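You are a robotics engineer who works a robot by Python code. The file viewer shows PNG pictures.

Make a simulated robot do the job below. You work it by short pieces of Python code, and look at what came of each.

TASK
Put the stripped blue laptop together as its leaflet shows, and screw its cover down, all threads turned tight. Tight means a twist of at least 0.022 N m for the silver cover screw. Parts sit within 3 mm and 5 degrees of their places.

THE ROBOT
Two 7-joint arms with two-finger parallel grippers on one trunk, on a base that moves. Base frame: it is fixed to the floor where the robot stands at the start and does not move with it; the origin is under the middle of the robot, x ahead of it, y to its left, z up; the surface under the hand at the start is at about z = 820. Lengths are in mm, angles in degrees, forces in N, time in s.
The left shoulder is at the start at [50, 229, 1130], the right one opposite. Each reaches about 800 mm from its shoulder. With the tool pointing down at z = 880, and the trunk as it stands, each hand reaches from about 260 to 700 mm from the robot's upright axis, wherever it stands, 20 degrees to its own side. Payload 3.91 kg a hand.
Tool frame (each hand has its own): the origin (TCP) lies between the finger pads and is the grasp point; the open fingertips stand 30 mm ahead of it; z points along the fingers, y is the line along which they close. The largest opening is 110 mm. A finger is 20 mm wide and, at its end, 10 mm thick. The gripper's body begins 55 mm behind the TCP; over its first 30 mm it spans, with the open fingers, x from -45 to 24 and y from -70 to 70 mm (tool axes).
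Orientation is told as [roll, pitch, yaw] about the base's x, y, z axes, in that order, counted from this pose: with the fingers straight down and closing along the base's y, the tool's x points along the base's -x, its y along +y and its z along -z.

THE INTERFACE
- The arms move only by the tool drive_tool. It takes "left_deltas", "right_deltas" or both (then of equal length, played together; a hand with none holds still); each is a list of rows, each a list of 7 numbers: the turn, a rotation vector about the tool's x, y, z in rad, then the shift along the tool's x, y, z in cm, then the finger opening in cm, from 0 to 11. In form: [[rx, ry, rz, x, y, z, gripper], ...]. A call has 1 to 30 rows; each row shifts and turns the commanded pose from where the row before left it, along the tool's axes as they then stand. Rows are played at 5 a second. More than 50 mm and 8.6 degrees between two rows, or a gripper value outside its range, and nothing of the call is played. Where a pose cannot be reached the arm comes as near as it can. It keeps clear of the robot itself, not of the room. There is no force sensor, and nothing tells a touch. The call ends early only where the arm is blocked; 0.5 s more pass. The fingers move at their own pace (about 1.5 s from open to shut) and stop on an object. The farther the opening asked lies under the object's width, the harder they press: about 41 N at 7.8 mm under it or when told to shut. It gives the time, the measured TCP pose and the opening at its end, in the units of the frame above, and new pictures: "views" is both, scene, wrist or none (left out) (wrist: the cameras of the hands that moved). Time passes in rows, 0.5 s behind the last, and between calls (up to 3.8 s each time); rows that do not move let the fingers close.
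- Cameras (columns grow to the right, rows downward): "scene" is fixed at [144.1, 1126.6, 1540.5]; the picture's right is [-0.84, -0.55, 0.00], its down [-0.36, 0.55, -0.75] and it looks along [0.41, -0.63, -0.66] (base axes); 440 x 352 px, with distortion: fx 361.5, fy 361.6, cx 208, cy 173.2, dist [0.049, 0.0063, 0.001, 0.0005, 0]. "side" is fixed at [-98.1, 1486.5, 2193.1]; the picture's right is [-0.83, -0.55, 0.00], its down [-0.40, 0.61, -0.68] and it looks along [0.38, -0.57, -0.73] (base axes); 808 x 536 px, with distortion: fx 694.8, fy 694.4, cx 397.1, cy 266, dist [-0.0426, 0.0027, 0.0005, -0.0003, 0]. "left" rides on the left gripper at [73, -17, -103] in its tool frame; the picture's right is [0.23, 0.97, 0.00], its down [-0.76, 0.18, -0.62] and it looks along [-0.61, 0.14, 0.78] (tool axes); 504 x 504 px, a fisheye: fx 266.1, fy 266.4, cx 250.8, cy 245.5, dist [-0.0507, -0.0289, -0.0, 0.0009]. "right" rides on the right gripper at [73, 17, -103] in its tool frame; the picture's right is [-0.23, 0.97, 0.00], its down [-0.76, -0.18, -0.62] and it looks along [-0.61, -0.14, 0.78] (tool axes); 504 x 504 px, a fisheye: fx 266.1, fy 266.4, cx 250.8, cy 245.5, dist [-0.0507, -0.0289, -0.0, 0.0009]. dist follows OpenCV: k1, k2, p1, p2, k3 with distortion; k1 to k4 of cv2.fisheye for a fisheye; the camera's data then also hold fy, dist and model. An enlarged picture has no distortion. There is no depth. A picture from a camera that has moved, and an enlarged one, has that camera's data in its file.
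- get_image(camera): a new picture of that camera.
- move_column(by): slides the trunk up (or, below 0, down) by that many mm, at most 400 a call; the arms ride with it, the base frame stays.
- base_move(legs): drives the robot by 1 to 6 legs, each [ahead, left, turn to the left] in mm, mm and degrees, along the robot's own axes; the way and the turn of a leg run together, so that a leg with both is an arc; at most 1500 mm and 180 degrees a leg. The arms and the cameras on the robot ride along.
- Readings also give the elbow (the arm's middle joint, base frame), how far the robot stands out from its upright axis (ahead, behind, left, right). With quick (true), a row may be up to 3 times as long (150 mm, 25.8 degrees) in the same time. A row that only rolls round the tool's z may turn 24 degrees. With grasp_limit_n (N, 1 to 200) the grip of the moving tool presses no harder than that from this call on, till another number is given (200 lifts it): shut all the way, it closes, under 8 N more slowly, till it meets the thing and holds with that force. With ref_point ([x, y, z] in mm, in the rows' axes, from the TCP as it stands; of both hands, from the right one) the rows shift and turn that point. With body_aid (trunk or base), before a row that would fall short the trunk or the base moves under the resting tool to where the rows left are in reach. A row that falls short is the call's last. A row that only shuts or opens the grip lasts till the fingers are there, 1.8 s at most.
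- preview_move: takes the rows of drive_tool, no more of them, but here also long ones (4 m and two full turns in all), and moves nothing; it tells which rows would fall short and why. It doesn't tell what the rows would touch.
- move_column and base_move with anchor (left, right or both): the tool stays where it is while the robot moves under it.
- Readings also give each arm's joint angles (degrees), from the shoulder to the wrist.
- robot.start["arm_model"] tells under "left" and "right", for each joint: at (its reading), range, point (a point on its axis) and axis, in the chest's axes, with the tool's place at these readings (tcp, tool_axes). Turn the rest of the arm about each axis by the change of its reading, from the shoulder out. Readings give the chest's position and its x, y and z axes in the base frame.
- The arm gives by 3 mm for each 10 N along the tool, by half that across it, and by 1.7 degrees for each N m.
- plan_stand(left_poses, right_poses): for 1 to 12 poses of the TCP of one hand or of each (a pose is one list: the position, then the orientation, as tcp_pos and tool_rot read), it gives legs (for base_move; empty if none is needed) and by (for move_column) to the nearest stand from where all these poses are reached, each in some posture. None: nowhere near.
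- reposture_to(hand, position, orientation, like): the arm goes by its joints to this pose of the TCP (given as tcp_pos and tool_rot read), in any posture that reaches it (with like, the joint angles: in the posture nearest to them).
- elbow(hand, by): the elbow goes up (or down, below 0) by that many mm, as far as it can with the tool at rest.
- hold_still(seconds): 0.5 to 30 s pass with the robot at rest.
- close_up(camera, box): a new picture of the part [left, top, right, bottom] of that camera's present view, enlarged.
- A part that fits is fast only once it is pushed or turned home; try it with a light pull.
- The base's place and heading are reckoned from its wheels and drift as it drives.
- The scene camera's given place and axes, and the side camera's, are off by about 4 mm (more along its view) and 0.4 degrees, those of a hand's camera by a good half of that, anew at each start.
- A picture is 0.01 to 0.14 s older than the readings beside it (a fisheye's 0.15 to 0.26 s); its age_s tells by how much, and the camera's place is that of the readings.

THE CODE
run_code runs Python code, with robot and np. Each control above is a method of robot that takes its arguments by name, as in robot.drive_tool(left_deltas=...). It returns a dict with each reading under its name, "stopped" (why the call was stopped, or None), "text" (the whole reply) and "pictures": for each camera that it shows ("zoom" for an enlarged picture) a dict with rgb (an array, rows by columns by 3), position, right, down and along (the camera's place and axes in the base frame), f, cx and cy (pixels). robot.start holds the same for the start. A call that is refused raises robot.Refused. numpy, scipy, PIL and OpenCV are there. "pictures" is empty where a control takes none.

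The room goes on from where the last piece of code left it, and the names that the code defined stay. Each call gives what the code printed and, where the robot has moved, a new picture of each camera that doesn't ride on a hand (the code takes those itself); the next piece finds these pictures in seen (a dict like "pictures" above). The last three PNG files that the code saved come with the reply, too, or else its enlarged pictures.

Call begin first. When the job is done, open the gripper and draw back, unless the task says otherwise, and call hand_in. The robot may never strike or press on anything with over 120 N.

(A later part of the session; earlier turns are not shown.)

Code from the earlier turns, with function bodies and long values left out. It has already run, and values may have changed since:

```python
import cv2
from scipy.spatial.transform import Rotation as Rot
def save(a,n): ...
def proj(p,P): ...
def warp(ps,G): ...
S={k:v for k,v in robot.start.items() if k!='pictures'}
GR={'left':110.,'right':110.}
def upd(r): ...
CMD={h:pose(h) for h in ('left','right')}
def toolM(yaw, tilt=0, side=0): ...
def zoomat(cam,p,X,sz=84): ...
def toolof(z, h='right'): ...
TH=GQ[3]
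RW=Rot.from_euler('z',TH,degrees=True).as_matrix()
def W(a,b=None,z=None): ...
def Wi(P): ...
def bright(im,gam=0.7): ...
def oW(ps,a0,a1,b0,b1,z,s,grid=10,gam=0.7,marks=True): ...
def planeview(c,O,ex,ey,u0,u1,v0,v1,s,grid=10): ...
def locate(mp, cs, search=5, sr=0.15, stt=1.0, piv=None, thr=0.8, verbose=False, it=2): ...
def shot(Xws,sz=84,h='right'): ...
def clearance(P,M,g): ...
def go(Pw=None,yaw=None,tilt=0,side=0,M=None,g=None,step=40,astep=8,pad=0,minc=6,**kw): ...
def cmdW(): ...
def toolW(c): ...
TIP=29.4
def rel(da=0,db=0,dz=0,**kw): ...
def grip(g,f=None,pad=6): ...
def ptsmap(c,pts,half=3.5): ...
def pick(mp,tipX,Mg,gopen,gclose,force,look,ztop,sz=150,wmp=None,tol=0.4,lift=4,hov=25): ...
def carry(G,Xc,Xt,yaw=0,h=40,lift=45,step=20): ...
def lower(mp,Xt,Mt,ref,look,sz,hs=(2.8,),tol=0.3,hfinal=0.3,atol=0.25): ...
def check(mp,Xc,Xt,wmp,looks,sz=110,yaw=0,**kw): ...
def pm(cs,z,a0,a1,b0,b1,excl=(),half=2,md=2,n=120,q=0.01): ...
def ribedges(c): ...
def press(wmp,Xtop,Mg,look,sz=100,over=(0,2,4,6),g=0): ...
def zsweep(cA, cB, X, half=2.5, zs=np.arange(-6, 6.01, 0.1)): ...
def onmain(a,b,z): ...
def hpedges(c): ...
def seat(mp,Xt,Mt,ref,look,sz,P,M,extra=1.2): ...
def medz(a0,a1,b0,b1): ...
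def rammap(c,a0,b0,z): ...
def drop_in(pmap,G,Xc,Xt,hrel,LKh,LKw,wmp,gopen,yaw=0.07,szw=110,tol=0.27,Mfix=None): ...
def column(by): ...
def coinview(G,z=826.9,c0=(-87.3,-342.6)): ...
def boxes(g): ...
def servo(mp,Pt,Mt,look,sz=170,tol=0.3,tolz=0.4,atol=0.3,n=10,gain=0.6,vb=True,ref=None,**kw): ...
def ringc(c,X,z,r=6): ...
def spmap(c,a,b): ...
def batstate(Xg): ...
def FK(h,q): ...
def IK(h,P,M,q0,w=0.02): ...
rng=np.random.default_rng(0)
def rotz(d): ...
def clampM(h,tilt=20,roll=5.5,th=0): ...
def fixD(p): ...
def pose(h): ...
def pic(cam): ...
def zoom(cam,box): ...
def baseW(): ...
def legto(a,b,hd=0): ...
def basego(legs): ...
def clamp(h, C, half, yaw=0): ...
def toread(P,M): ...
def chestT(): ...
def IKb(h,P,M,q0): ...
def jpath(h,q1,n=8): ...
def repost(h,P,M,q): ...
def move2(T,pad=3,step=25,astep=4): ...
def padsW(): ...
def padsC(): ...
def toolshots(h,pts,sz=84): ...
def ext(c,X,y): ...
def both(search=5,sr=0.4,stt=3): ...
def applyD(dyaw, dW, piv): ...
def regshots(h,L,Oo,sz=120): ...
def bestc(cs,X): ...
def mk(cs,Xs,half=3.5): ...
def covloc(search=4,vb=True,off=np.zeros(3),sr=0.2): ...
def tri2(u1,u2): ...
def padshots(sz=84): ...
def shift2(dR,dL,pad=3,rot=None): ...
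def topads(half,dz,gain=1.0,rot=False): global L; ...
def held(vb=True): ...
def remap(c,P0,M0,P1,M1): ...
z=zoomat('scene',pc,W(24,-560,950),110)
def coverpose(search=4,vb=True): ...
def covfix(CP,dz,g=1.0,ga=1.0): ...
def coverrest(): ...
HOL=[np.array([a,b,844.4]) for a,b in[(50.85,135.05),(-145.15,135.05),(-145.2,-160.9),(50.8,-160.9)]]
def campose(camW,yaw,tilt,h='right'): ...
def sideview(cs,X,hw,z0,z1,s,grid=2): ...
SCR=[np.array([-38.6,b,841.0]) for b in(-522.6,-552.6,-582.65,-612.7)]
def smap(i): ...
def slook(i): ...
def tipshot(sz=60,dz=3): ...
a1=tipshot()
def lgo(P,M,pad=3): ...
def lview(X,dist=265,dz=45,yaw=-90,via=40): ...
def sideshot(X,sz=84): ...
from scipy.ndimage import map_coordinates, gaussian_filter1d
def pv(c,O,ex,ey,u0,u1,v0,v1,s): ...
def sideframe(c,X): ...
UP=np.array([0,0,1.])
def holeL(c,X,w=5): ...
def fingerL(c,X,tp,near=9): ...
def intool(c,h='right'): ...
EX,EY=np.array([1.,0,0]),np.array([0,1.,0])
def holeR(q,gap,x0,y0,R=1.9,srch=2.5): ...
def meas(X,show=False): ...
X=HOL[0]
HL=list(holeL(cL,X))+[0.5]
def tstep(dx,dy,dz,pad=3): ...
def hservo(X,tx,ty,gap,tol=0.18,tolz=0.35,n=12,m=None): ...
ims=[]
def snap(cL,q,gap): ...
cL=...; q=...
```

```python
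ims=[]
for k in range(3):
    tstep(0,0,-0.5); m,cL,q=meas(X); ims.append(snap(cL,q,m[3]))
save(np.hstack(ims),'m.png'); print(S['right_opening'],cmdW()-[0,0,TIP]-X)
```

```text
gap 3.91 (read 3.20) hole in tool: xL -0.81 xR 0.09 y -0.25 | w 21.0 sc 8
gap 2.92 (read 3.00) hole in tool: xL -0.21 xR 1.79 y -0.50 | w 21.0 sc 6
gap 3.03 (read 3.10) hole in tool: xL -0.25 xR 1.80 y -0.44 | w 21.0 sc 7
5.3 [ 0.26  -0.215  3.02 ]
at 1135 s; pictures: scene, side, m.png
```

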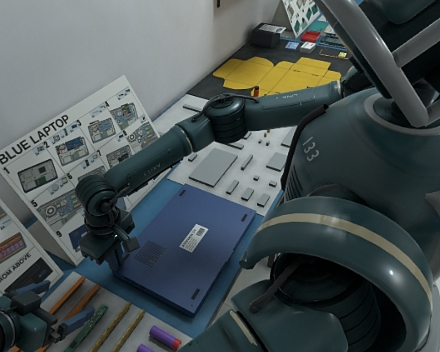

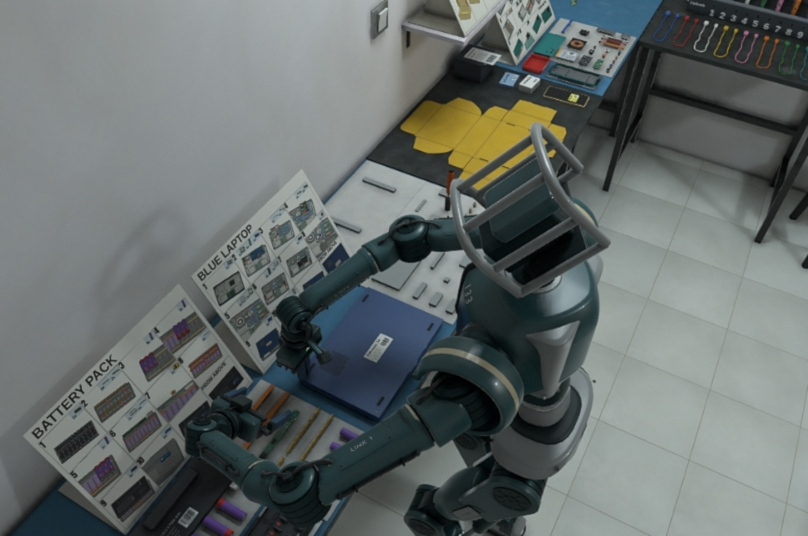

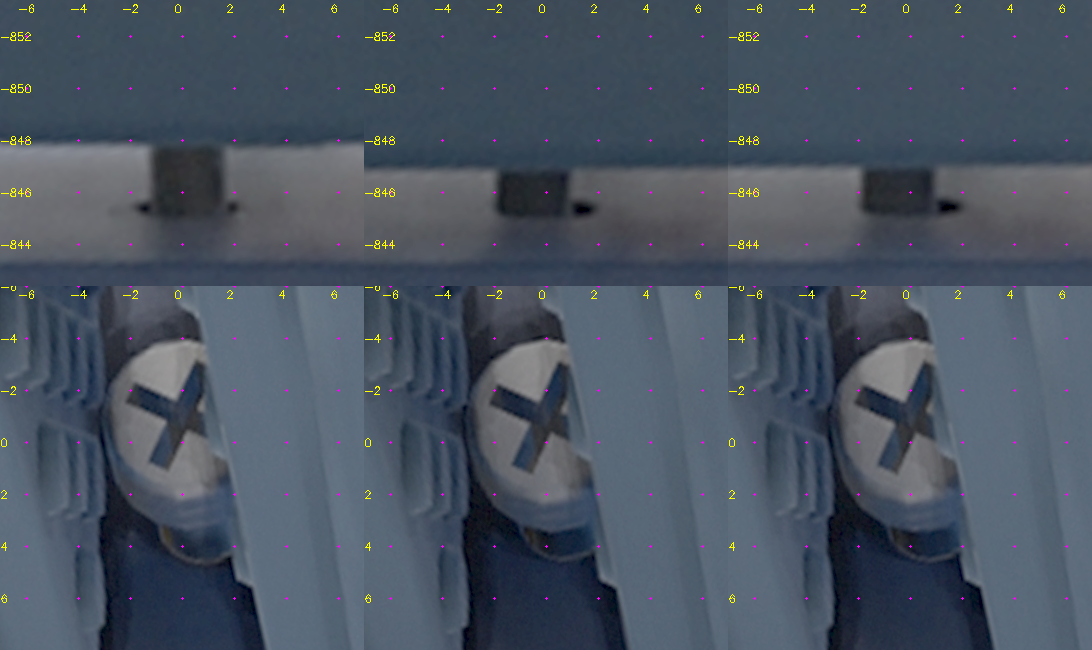

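```python
ims=[]
for k in range(3):
    tstep(0.25 if k==0 else 0,0,-0.5); m,cL,q=meas(X); ims.append(snap(cL,q,m[3]))
save(np.hstack(ims),'m.png'); print(S['right_opening'],cmdW()-[0,0,TIP]-X)
```

```text
gap 2.17 (read 2.70) hole in tool: xL -0.38 xR 0.77 y -0.23 | w 21.0 sc 10
gap -1.87 (read 2.70) hole in tool: xL -0.17 xR -2.57 y -0.82 | w 21.0 sc 15
gap -1.95 (read 2.50) hole in tool: xL -0.15 xR -2.55 y -0.81 | w 21.0 sc 14
5.3 [ 0.01  -0.215  1.52 ]
at 1137 s; pictures: scene, side, m.png
```

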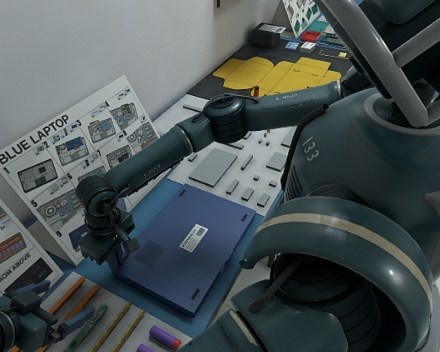

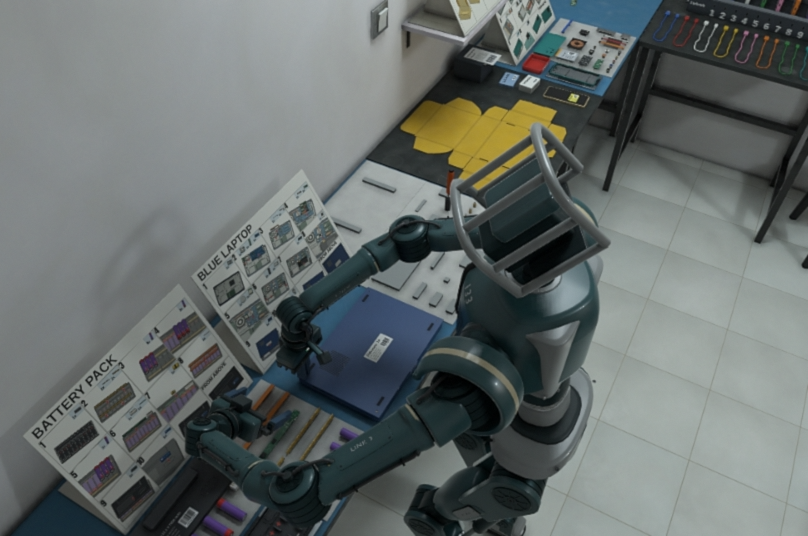

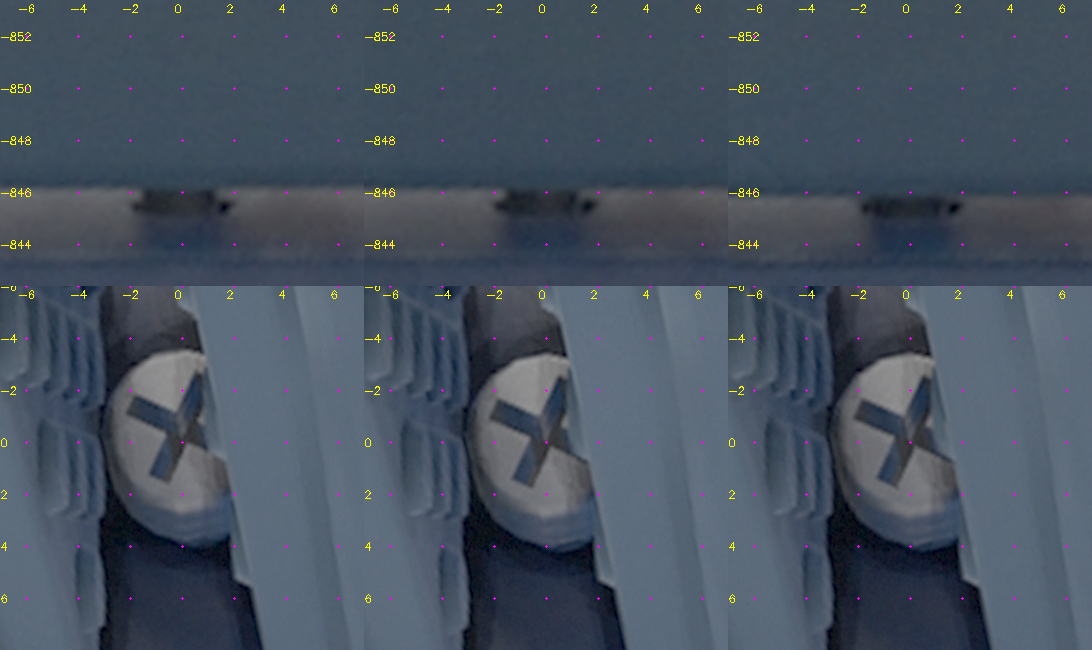

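```python
def spin(deg,dz=0,ref=(0,0,0),step=15,pad=3,g=None,**kw):
    # turn about the tool's z through the point ref (tool frame); deg>0 is clockwise seen from above
    P,M=CMD['right']; ref=np.array(ref,float); n=max(1,int(np.ceil(abs(deg)/step))); rows=[]
    if g is not None: GR['right']=g
    Rr=Rot.from_rotvec([0,0,np.radians(deg/n)]).as_matrix(); t=ref-Rr@ref+[0,0,-dz/n]
    for i in range(n):
        rows.append([0,0,float(np.radians(deg/n))]+[float(x/10) for x in t]+[GR['right']/10]); P=P+M@t; M=M@Rr
    rows+=[[0,0,0,0,0,0,GR['right']/10]]*pad
    tx=robot.preview_move(right_deltas=rows[:30])['text']; assert tx.startswith('every'),tx
    for i in range(0,len(rows),30):
        r=upd(robot.drive_tool(right_deltas=rows[i:i+30],views='none',**kw))
        if r['stopped']: print(r['text']); CMD['right']=pose('right'); raise RuntimeError('stopped')
    CMD['right']=(P,M)
def snapnow():
    cL=sideshot(X+[0,0,2]); q=intool(tipshot(60,0)); return snap(cL,q,0)
ims=[snapnow()]
spin(90,ref=(-0.3,0,0),step=8); ims.append(snapnow())
spin(90,ref=(-0.3,0,0),step=8); ims.append(snapnow()); print(S['right_joint angles'],S['right_opening'])
tstep(0,0,1.5); ims.append(snapnow())
save(np.hstack(ims),'m.png')
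```

```text
[74.0, -16.5, -93.2, 47.8, -102.6, 80.9, 66.6] 5.2
at 1145 s; pictures: scene, side, m.png
```

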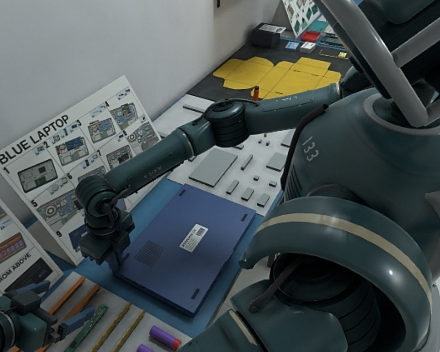

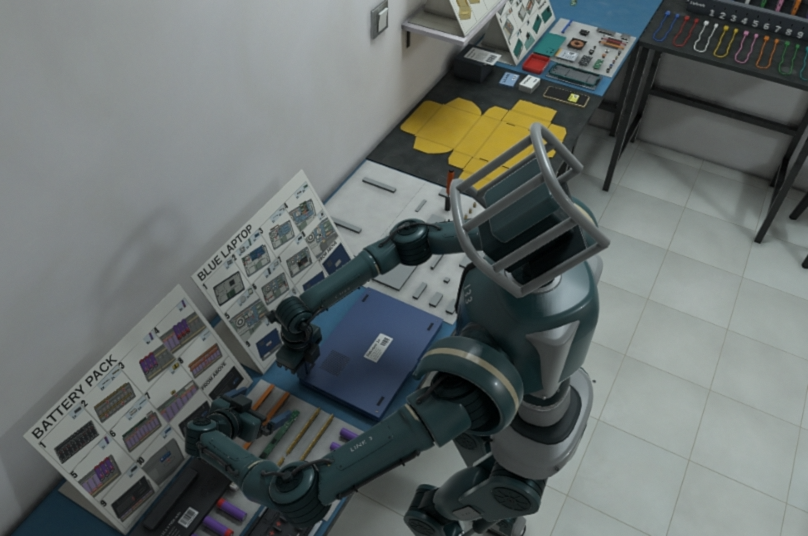

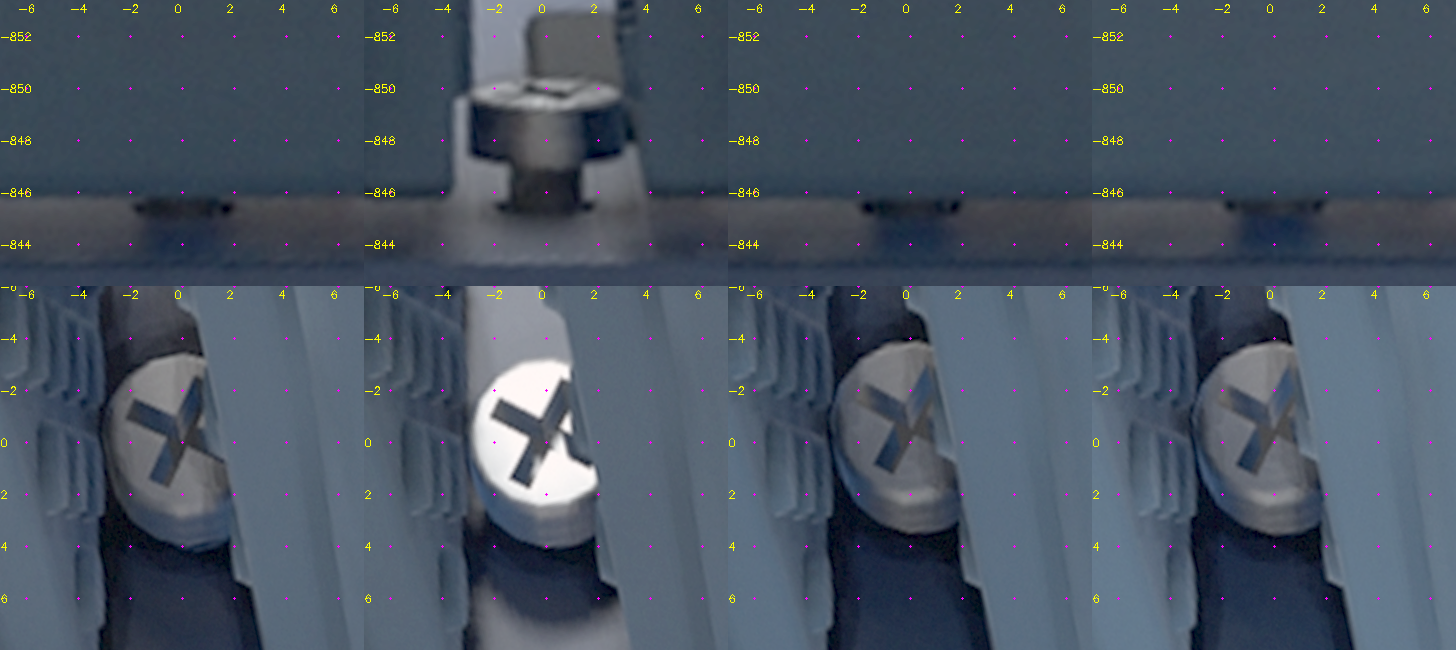

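```python
ims=[]
tstep(0,0,1.2); ims.append(snapnow())
tstep(0,0,-1.7); spin(90,ref=(-0.3,0,0),step=8); ims.append(snapnow()); print(S['right_joint angles'])
grip(12,10,3); ims.append(snapnow())
tstep(0,0,10); ims.append(snapnow())
save(np.hstack(ims),'m.png')
```

```text
[72.1, -16.3, -89.4, 48.0, -106.5, 82.8, 155.8]
at 1152 s; pictures: scene, side, m.png
```

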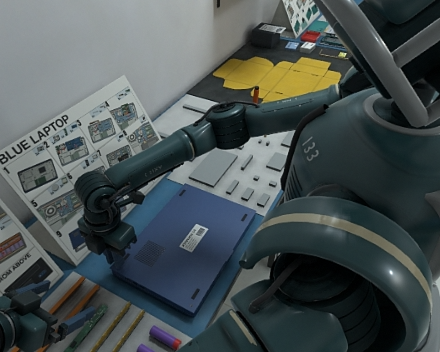

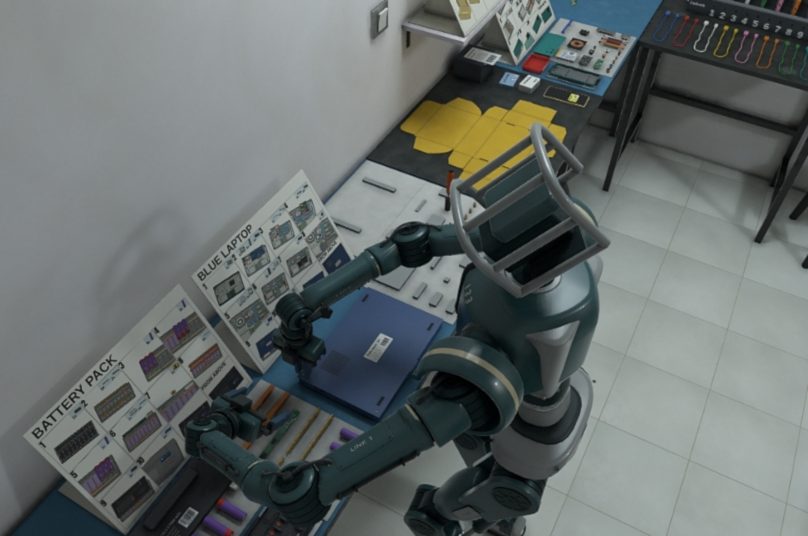

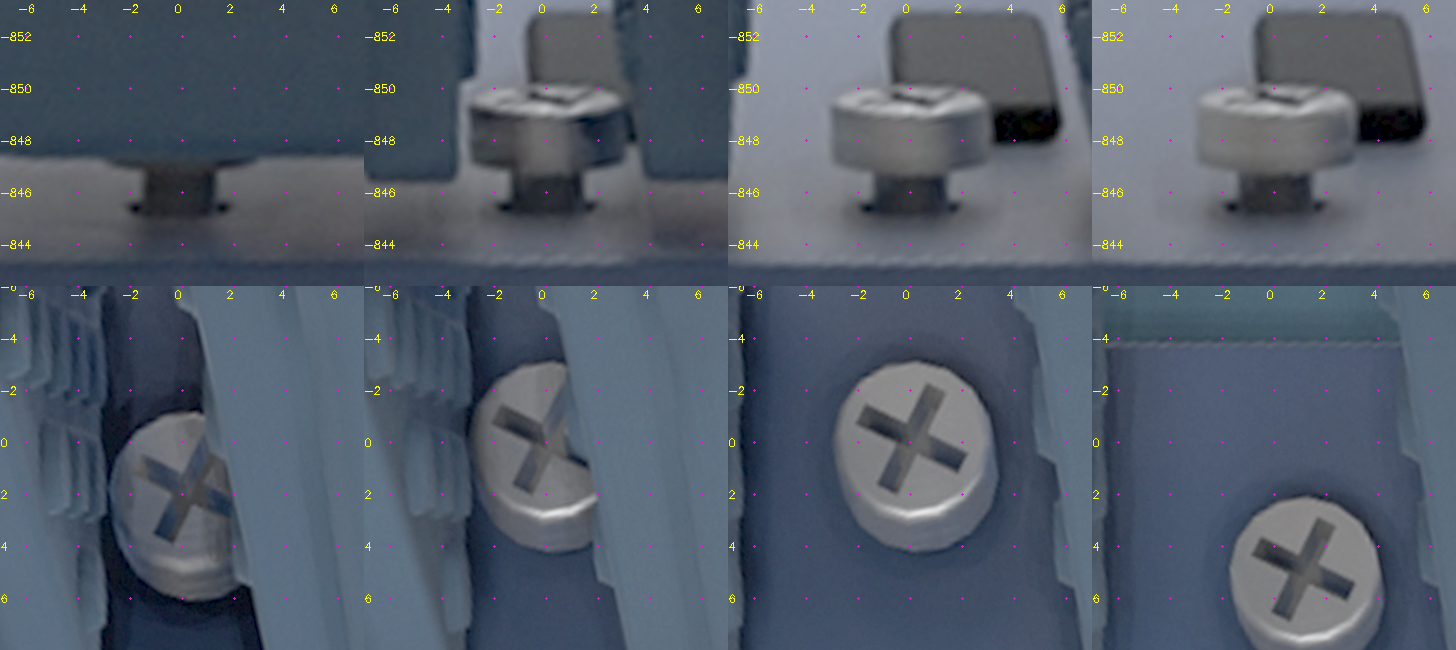

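```python
for Xs in SCR[1:]:
    print(Xs,[(y,round(min(clearance(W(Xs[0],Xs[1],z),toolM(y+TH),18)['driver'] for z in(868,890,910)))) for y in list(range(-40,-5,4))+[-175,-180,-190]])
go(X+[0,0,TIP+70],step=25)
spin(-250,step=20,pad=0)
go([-20,-200,935],yaw=-20,g=18)
go([-90,-500,925],yaw=-20); print(S['right_joint angles'])
```

```text
[ -38.6 -552.6  841. ] [(-40, 3), (-36, 2), (-32, 3), (-28, 4), (-24, 6), (-20, 7), (-16, 7), (-12, 8), (-8, 8), (-175, -9), (-180, -9), (-190, -9)]
[ -38.6  -582.65  841.  ] [(-40, 1), (-36, 4), (-32, 8), (-28, 11), (-24, 11), (-20, 8), (-16, 6), (-12, 5), (-8, 4), (-175, 1), (-180, 6), (-190, 14)]
[ -38.6 -612.7  841. ] [(-40, -3), (-36, -4), (-32, -5), (-28, -3), (-24, 2), (-20, 7), (-16, 12), (-12, 16), (-8, 21), (-175, 29), (-180, 28), (-190, 18)]
[76.3, 96.6, -93.0, 108.8, -93.7, 73.7, -146.7]
at 1160 s; pictures: scene, side
```

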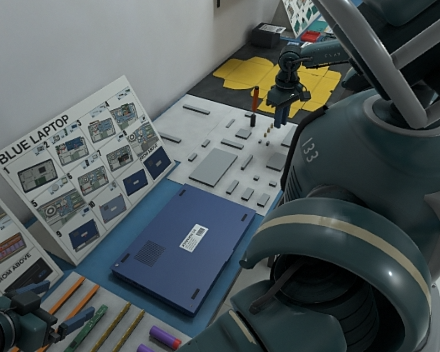

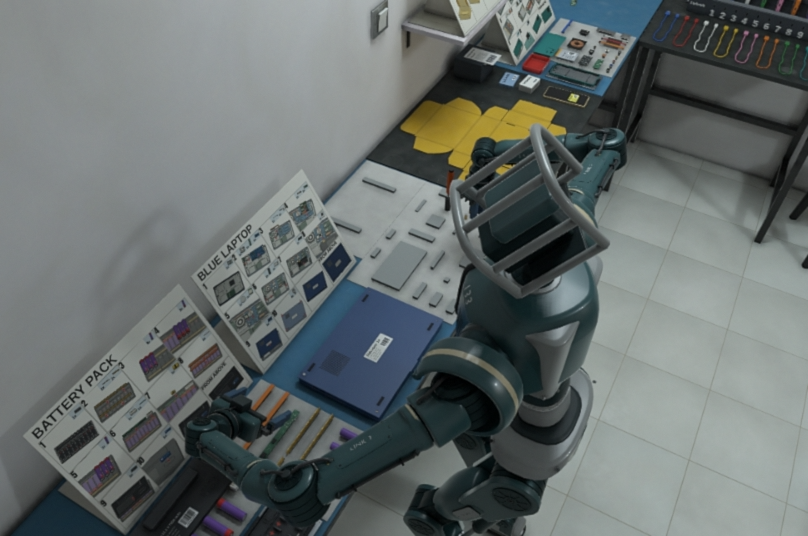

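```python
def screwapproach(i,yaw,mp=None,look=None):
    mp=mp or smap(i); look=look or slook(i); Mt=toolM(yaw+TH)
    go(SCR[i]+[-30,0,TIP+25],yaw=yaw,step=25)
    go(SCR[i]+[-3,0,TIP+9],pad=3,step=10,minc=3)
    servo(mp,SCR[i]+[0,0,7],Mt,look,100,tol=0.7,tolz=1.0,thr=0.7,n=5)
    rel(dz=-6,pad=3,minc=2); grip(12,10,2)
    P,M,cs=servo(mp,SCR[i]+[0,0,-2.2],Mt,look,100,tol=0.25,tolz=0.3,thr=0.7,n=16)
    return P+RW.T@M@[0,0,TIP]-SCR[i]
print(screwapproach(1,-15),S['right_joint angles'])
a1=tipshot(); z=zoomat('scene',pic('scene'),W(10,-560,920),90)
save(np.hstack([bright(a1['rgb'][::-1,::-1].copy()),cv2.resize(bright(z['rgb']),(630,504))]),'tip.png')
```

```text
servo 2 steps -> d [-0.19  0.18  0.44] da [-0.13 -0.19  0.03] n 4 
Traceback (most recent call last):
  File "code163", line 10, in <module>
    print(screwapproach(1,-15),S['right_joint angles'])
          ~~~~~~~~~~~~~^^^^^^^
  File "code163", line 8, in screwapproach
    P,M,cs=servo(mp,SCR[i]+[0,0,-2.2],Mt,look,100,tol=0.25,tolz=0.3,thr=0.7,n=16)
           ~~~~~^^^^^^^^^^^^^^^^^^^^^^^^^^^^^^^^^^^^^^^^^^^^^^^^^^^^^^^^^^^^^^^^^
  File "code73", line 8, in servo
    P,M,cs,k=where(mp,look,sz,**kw); d=Pt-(P+RW.T@M@ref); da=ang(Mt,M); log.append(str(d.round(1)))
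             ~~~~~^^^^^^^^^^^^^^^^^
  File "code28", line 4, in where
    cs,n,e=locate(mp,shot(look,sz),**kw); assert n>=4,('few matches',n)
                                                 ^^^^
AssertionError: ('few matches', 3)
at 1169 s; pictures: scene, side, 3822_zoom.png, 3823_zoom.png, 3824_zoom.png
```

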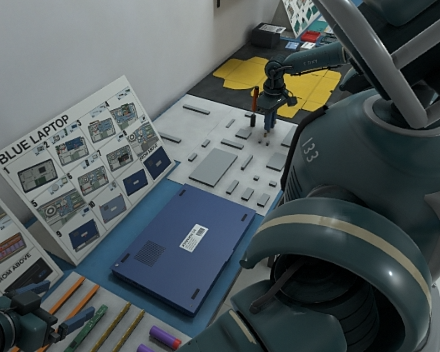

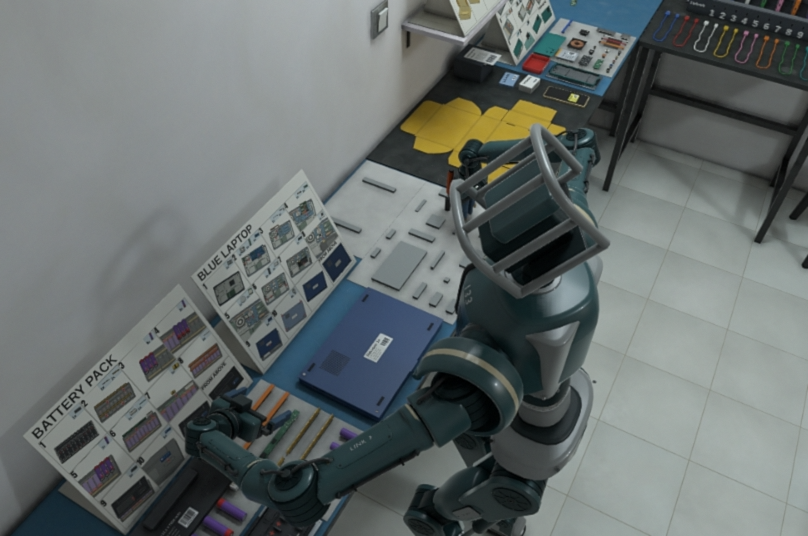

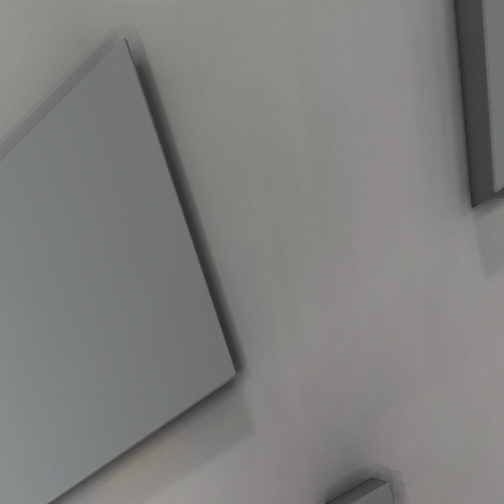

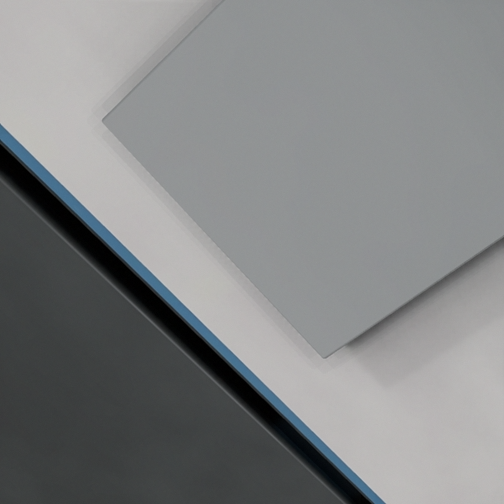

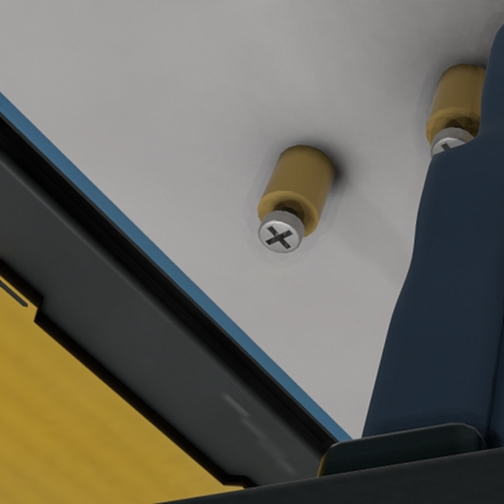

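```python
cs=shot(slook(1)+[[-125,-510,833],[-125,-610,833]],100); c,n,e=locate(smap(1),cs,search=3,thr=0.55,verbose=True)
P,M=toolW(c[0]); print(P+RW.T@M@[0,0,TIP]-SCR[1], Wi(pose('right')[0])-[0,0,TIP]-SCR[1])
def overlay(c,mp,half=4,s=14):
    ims=[]
    for Xm,t in mp:
        cc=bestc(c,Xm); uv=proj(cc,W(Xm))
        if uv.min()<10 or uv.max()>494: continue
        im=oW(cc,Xm[0]-half,Xm[0]+half,Xm[1]-half,Xm[1]+half,Xm[2],s,grid=0).copy(); cv2.drawMarker(im,(half*s,half*s),(255,0,255),cv2.MARKER_CROSS,9,1); ims.append(cv2.resize(im,(2*half*s,2*half*s)))
    return np.hstack(ims)
save(overlay(c,smap(1)),'ov.png')
a1=tipshot(); z=zoomat('scene',pic('scene'),W(10,-560,920),90)
save(np.hstack([bright(a1['rgb'][::-1,::-1].copy()),cv2.resize(bright(z['rgb']),(630,504))]),'tip.png')
```

```text
locate n 6 of 12 med 0.157 e [-0.02 -0.07 -0.04  1.07 -0.1   0.51]
[-0.137 -0.325 -1.967] [-0.461 -0.87  -2.3  ]
at 1169 s; pictures: ov.png, tip.png
```

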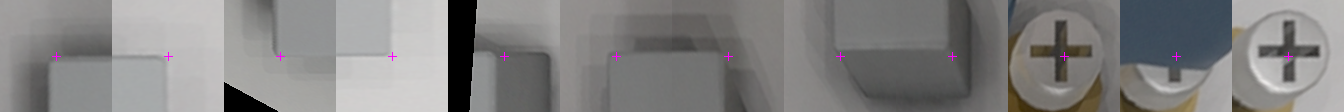

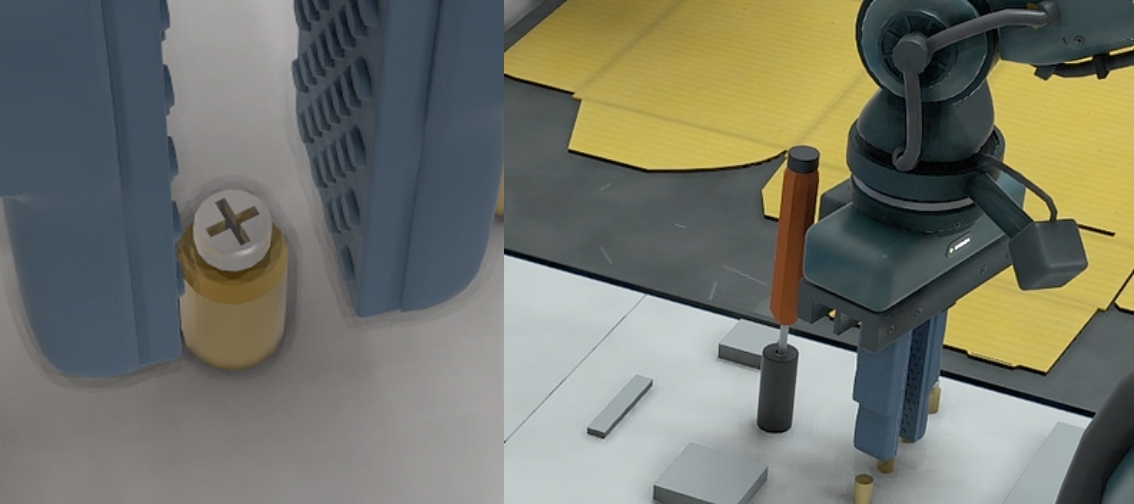

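```python
def crosstm(a,s=20,L=2.2,w=0.45,R=2.6):
    v=(np.arange(int(2*R*s)+1)-R*s)/s; U,V=np.meshgrid(v,v); c,sn=np.cos(np.radians(a)),np.sin(np.radians(a)); p=U*c+V*sn; q=-U*sn+V*c
    m=((np.abs(p)<L)&(np.abs(q)<w))|((np.abs(q)<L)&(np.abs(p)<w))
    return cv2.GaussianBlur((1-m).astype(np.float32),(0,0),2),(U*U+V*V<R*R).astype(np.float32)
CTM={a:crosstm(a) for a in range(0,90,3)}
def crossfit(c,O,ex,ey,srch=2.5):
    im,us,vs=pv(c,O,ex,ey,-srch-2.6,srch+2.65,-srch-2.6,srch+2.65,20); g=im.mean(2).astype(np.float32); res={}
    for a,(t,mk_) in CTM.items():
        r=np.nan_to_num(cv2.matchTemplate(g,t,cv2.TM_CCOEFF_NORMED,mask=mk_),nan=0,posinf=0,neginf=0); i,j=np.unravel_index(r.argmax(),r.shape); res[a]=(r[i,j],-srch+j/20,-srch+i/20)
    a=max(res,key=lambda a:res[a][0]); s0,s1,s2=res[(a-3)%90][0],res[a][0],res[(a+3)%90][0]
    return res[a][1],res[a][2],(a+3*0.5*(s0-s2)/(s0-2*s1+s2-1e-9))%90,s1
def headT(dz=-2.2,sz=60):
    q=intool(tipshot(sz,dz)); return np.array(crossfit(q,np.array([0,0,TIP+dz]),EX,EY))
def centre(tol=0.2,n=10,dz=-2.2):
    for k in range(n):
        h=headT(dz); print('head',h.round(2))
        if abs(h[1])<tol and abs(h[0])<2*tol: break
        assert h[3]>0.5
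        tstep(h[0]*0.5,h[1]*0.6,0)
def zcheck(i):
    c,n,e=locate(smap(i),shot(slook(i)+[[-125,-510,833],[-125,-610,833]],100),search=3,thr=0.55); P,M=toolW(c[0]); d=P+RW.T@M@[0,0,TIP]-SCR[i]; print('rel. screw',d.round(2),n); return d
centre(); d=zcheck(1)
assert -3.0<d[2]<-1.4
print(grip(0,10,5)); ims=[tipshot()]
rel(dz=6,pad=3,step=1.5,minc=2); ims.append(tipshot())
rel(dz=8,pad=3,step=3,minc=2); ims.append(tipshot()); print(S['right_opening'])
save(np.hstack([bright(a['rgb'][::-1,::-1].copy()) for a in ims]),'tip.png')
```

```text
head [-0.15  0.7  75.09  0.96]
head [-0.1   0.65 75.14  0.96]
head [ 0.   -0.75 75.15  0.95]
head [-0.2  -0.05 75.03  0.96]
rel. screw [-0.12  0.39 -2.08] 5
5.5
5.5
at 1176 s; pictures: scene, side, tip.png
```

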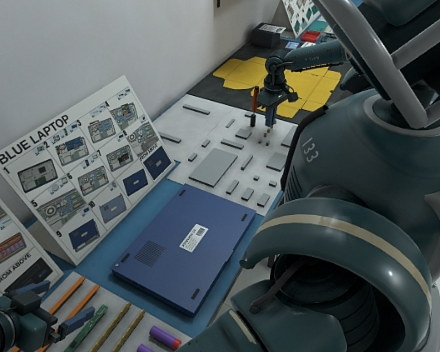

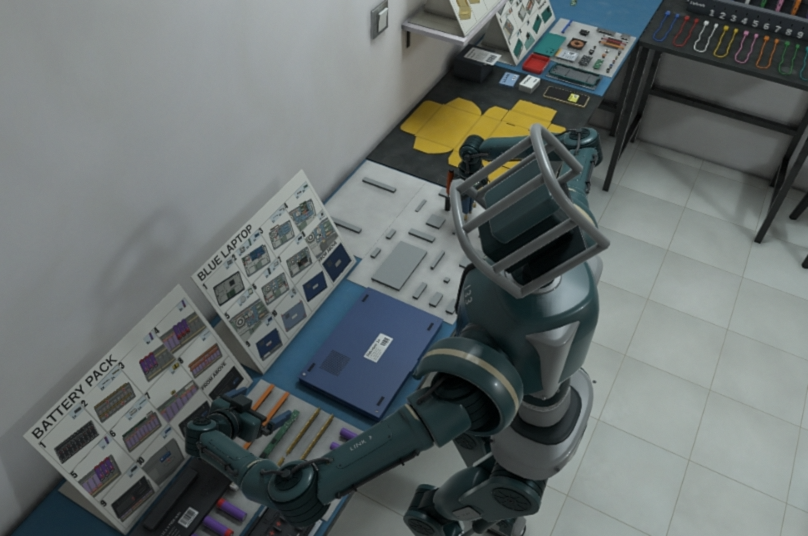

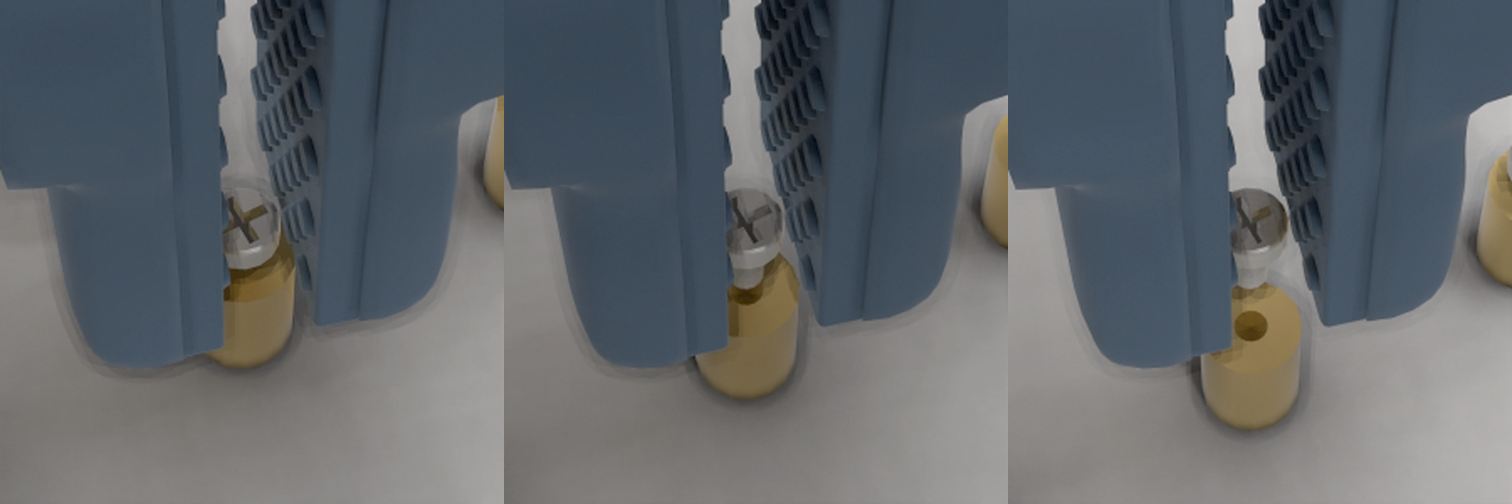

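```python
def tohole(k,**kw):
    global X,HL
    X=HOL[k]
    go(cmdW()+[-35,0,10],step=12,minc=2); go([-80,-480,930],yaw=-20,step=25)
    lview(X,**kw)
    if X[1]>0: go([-60,-150,930],yaw=-20,step=25)
    go(X+[0,0,TIP+45],yaw=0,step=25)
    go(X+[0,0,TIP+12],pad=3,step=10); print(S['right_joint angles'],S['right_opening'])
    cL=sideshot(X+[0,0,5]); HL=list(holeL(cL,X))+[0.5]; print(np.round(HL,2))
    m,cL,q=meas(X,True)
    save(planeview(q,np.array([0,0,TIP+6.9]),EY,EX,-8,8,-10,6,36,2),'tipR.png')
    return m
m=tohole(1)
```

```text
left at [-126.  276.  890.] [55.5, 87.4, -95.4, 110.3, 144.3, -49.4, -110.7]
[69.4, -10.5, -97.2, 92.7, -110.2, 87.7, -74.8] 5.5
[ -0.73 844.36   0.5 ]
gap 12.79 (read 13.10) hole in tool: xL -1.76 xR -2.06 y -0.19 | w 21.0 sc 27
at 1190 s; pictures: scene, side, m.png, tipR.png
```

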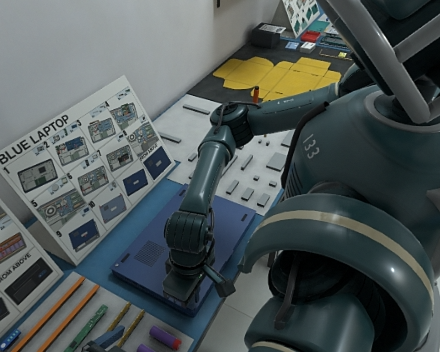

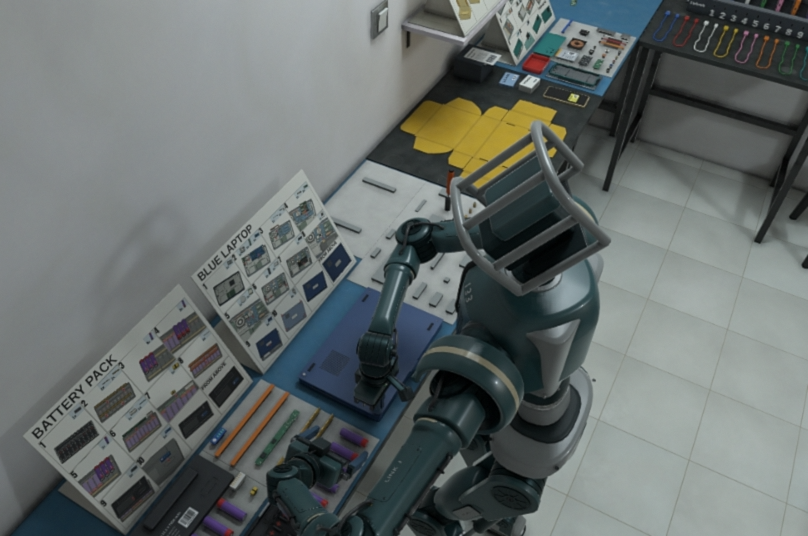

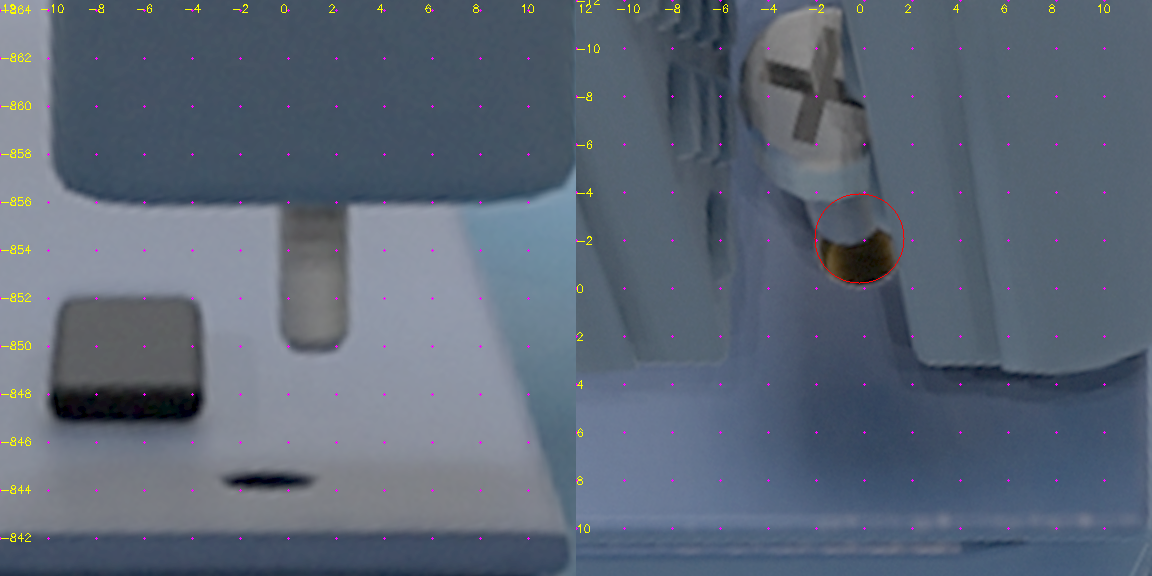

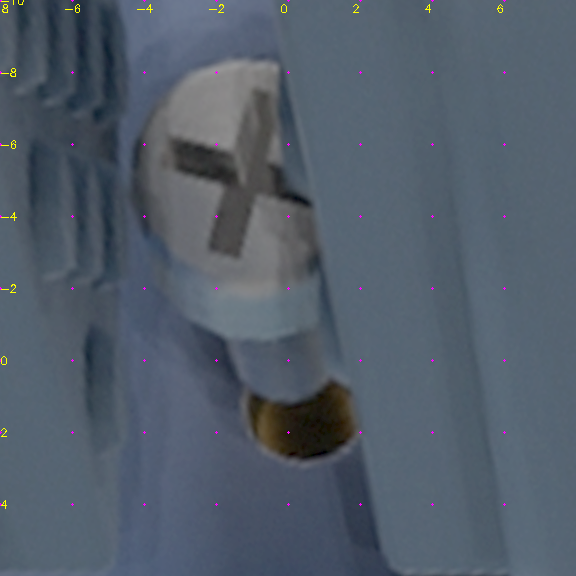

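```python
def fingerL(c,X,tp,near=9):
    O,ex,d=sideframe(c,X); u0=(W(tp)-O)@ex; z0=tp[2]
    im,us,vs=pv(c,O-near*d,ex,UP,u0-16,u0+16,max(z0-4,HL[1]+0.3),z0+10,20)
    col=np.median(im[(vs>z0+4)][:,np.abs(us-u0)<5].reshape(-1,3),0); dist=np.minimum(np.linalg.norm(im-col,axis=2),45)
    def ed(p,x,sg):
        g=gaussian_filter1d(p,3,order=1)*sg; k=g.argmax(); lo=max(0,k-8); w=np.clip(g[lo:k+9]-g[k]*0.5,0,None); return (w@x[lo:k+9])/w.sum()
    pr=dist[(vs>z0+3.5)&(vs<z0+8)].mean(0); l=us<u0-7; r=us>u0+7
    ul=ed(pr[l],us[l],-1); ur=ed(pr[r],us[r],1); uc=(ul+ur)/2
    m=(np.abs(us-uc)>4)&(np.abs(us-uc)<8); zb=ed(dist[:,m].mean(1),vs,-1)
    return uc,zb,ur-ul
def insert(m,tx,ty,prot):
    m=hservo(X,tx,ty,prot+1.6,tol=0.25,tolz=0.7,n=14,m=m)
    assert abs((m[0]+m[1])/2-tx)<0.45 and abs(m[2]-ty)<0.45
    ims=[]; gc=prot-4.85; stall=0
    for k in range(12):
        dz=-min(2.6 if k==0 else 1.2,max(0.5,m[3]-gc)); g0=m[3]
        dx=np.clip(0.4*(m[0]-tx),-0.25,0.25); dy=np.clip(0.4*(m[2]-ty),-0.25,0.25) if m[3]>4.5 else 0
        tstep(dx,dy,dz); m,cL,q=meas(X); ims.append(snap(cL,q,0))
        stall=stall+1 if g0-m[3]<0.15 else 0
        if m[3]<gc+0.15 or stall>=2: break
    save(np.hstack(ims[-4:]),'m.png'); return m
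m=insert(m,0,-0.05,7.2)
```

```text
gap 9.33 (read 10.70) hole in tool: xL -0.09 xR -0.44 y 0.39 | w 20.9 sc 20
gap 9.29 (read 10.70) hole in tool: xL -0.10 xR -0.45 y 0.39 | w 21.0 sc 19
gap 9.20 (read 9.40) hole in tool: xL 0.81 xR 0.56 y -0.13 | w 21.0 sc 29
gap 8.13 (read 8.20) hole in tool: xL 0.67 xR 0.52 y -0.19 | w 21.0 sc 23
gap 8.16 (read 8.20) hole in tool: xL 0.61 xR 0.51 y -0.19 | w 21.0 sc 23
gap 8.15 (read 8.20) hole in tool: xL 0.62 xR 0.52 y -0.19 | w 21.0 sc 24
gap 9.36 (read 9.30) hole in tool: xL -0.33 xR -0.58 y 0.34 | w 21.0 sc 21
gap 9.29 (read 9.30) hole in tool: xL -0.14 xR -0.39 y 0.44 | w 21.0 sc 22
gap 9.30 (read 9.30) hole in tool: xL -0.17 xR -0.42 y 0.39 | w 21.0 sc 22
gap 8.26 (read 7.90) hole in tool: xL -0.09 xR -0.34 y 0.34 | w 21.0 sc 12
gap 9.23 (read 10.00) hole in tool: xL 0.80 xR 0.50 y -0.13 | w 21.0 sc 26
gap 9.37 (read 10.90) hole in tool: xL -0.22 xR -0.57 y 0.31 | w 21.0 sc 22
gap 9.31 (read 10.90) hole in tool: xL -0.07 xR -0.42 y 0.42 | w 21.0 sc 21
gap 7.97 (read 8.30) hole in tool: xL 0.20 xR 0.10 y -0.94 | w 21.1 sc 20
NOT CONVERGED
Traceback (most recent call last):
  File "code167", line 23, in <module>
    m=insert(m,0,-0.05,7.2)
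  File "code167", line 14, in insert
    assert abs((m[0]+m[1])/2-tx)<0.45 and abs(m[2]-ty)<0.45
           ^^^^^^^^^^^^^^^^^^^^^^^^^^^^^^^^^^^^^^^^^^^^^^^^
AssertionError
at 1203 s; pictures: scene, side, 3954_zoom.png, 3957_zoom.png, 3959_zoom.png
```

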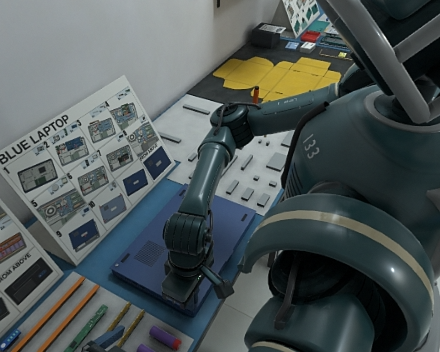

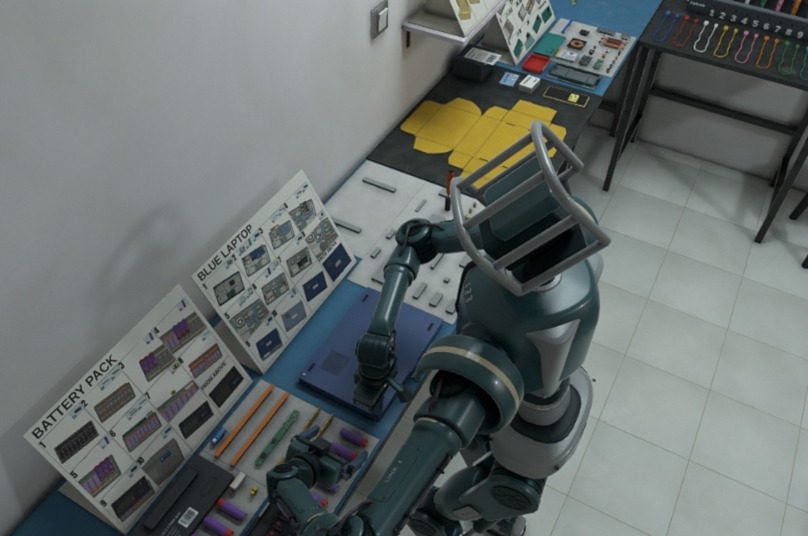

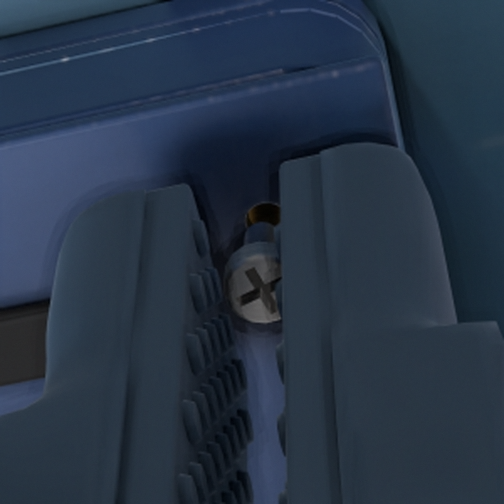

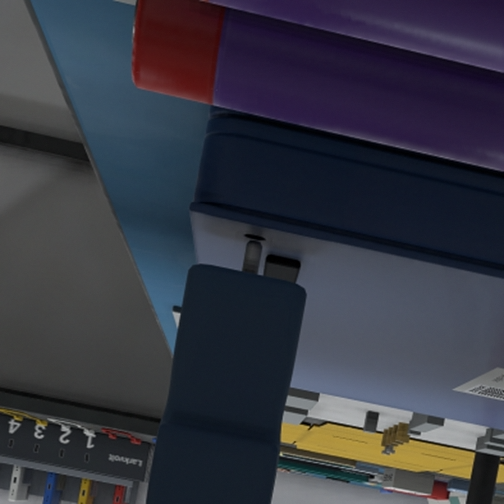

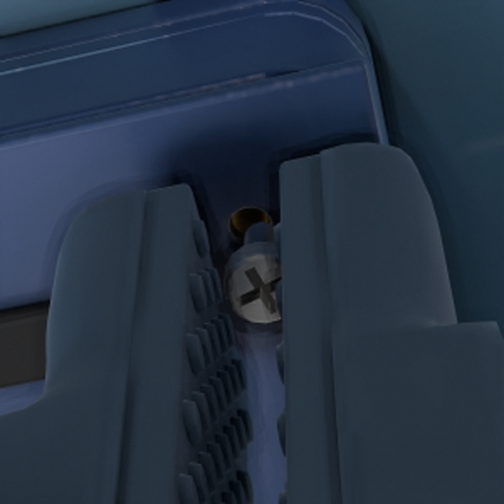

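```python
def dstep(d,ref,Mbase,amp=0.25,pad=3):
    # shift by d (W axes) and give the tool a small random lean about ref, around Mbase
    P,M=CMD['right']; E=P+M@ref+RW@np.array(d,float)
    Mn=Rot.from_rotvec(np.radians(np.r_[rng.uniform(-amp,amp,2),0])).as_matrix()@Mbase
    go(Wi(E-Mn@ref),M=Mn,pad=pad,minc=0)
def hservo(X,tx,ty,gap,tol=0.42,tolz=0.7,n=20,m=None):
    Mb=CMD['right'][1]
    for i in range(n+1):
        if m is None or i: m,cL,q=meas(X)
        d=np.array([(m[0]*2+m[1])/3-tx,m[2]-ty,gap-m[3]])
        if np.linalg.norm(d[:2])<tol and abs(d[2])<tolz: return m
        assert np.abs(d[:2]).max()<3 and abs(d[2])<8 and abs(m[0]-m[1])<1.2,(m,d)
        if i==n: break
        g=0.5 if i<2 else 0.35; dd=d*g+(1-g)*np.sign(d)*np.maximum(0,np.abs(d)-0.9)
        dstep(RW.T@Mb@[dd[0],dd[1],0]+[0,0,dd[2]],np.array([0,0,TIP+7]),Mb,0.25 if i>1 else 0)
    raise RuntimeError('not converged')
def insert(m,tx,ty,prot):
    m=hservo(X,tx,ty,prot+1.3,m=m)
    ims=[]; gc=prot-4.85; stall=0
    for k in range(12):
        dz=-min(m[3]-prot+1.3 if k==0 else 1.2,max(0.5,m[3]-gc)); g0=m[3]
        dx=np.clip(0.3*(m[0]-tx),-0.2,0.2); dy=np.clip(0.3*(m[2]-ty),-0.2,0.2) if m[3]>4.5 else 0
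        tstep(dx,dy,dz); m,cL,q=meas(X); ims.append(snap(cL,q,0))
        stall=stall+1 if g0-m[3]<0.15 else 0
        if m[3]<gc+0.15 or stall>=2: break
    save(np.hstack(ims[-4:]),'m.png'); return m
m=insert(None,0,-0.05,7.2)
```

```text
gap 7.97 (read 8.30) hole in tool: xL 0.20 xR 0.10 y -0.94 | w 21.1 sc 19
gap 8.01 (read 8.30) hole in tool: xL 0.16 xR 0.06 y -0.93 | w 21.0 sc 19
gap 9.47 (read 9.90) hole in tool: xL -0.18 xR -0.53 y 0.22 | w 21.0 sc 23
gap 9.31 (read 9.90) hole in tool: xL -0.09 xR -0.44 y 0.32 | w 21.0 sc 21
gap 9.33 (read 9.90) hole in tool: xL -0.12 xR -0.47 y 0.32 | w 21.0 sc 22
gap 8.13 (read 8.40) hole in tool: xL 0.73 xR 0.53 y -0.20 | w 21.0 sc 24
gap 8.18 (read 8.40) hole in tool: xL 0.31 xR 0.21 y -0.26 | w 21.0 sc 24
gap 5.72 (read 4.30) hole in tool: xL -0.14 xR 2.16 y 0.15 | w 21.0 sc 9
gap 4.77 (read 4.00) hole in tool: xL -0.14 xR 2.31 y 0.20 | w 21.0 sc 8
gap 3.12 (read 3.30) hole in tool: xL -0.27 xR 0.88 y -0.13 | w 21.1 sc 9
gap 2.50 (read 1.80) hole in tool: xL -0.35 xR 0.95 y -0.34 | w 21.0 sc 9
gap 2.47 (read 1.80) hole in tool: xL -0.38 xR 0.87 y -0.40 | w 21.0 sc 10
at 1212 s; pictures: scene, side, m.png
```

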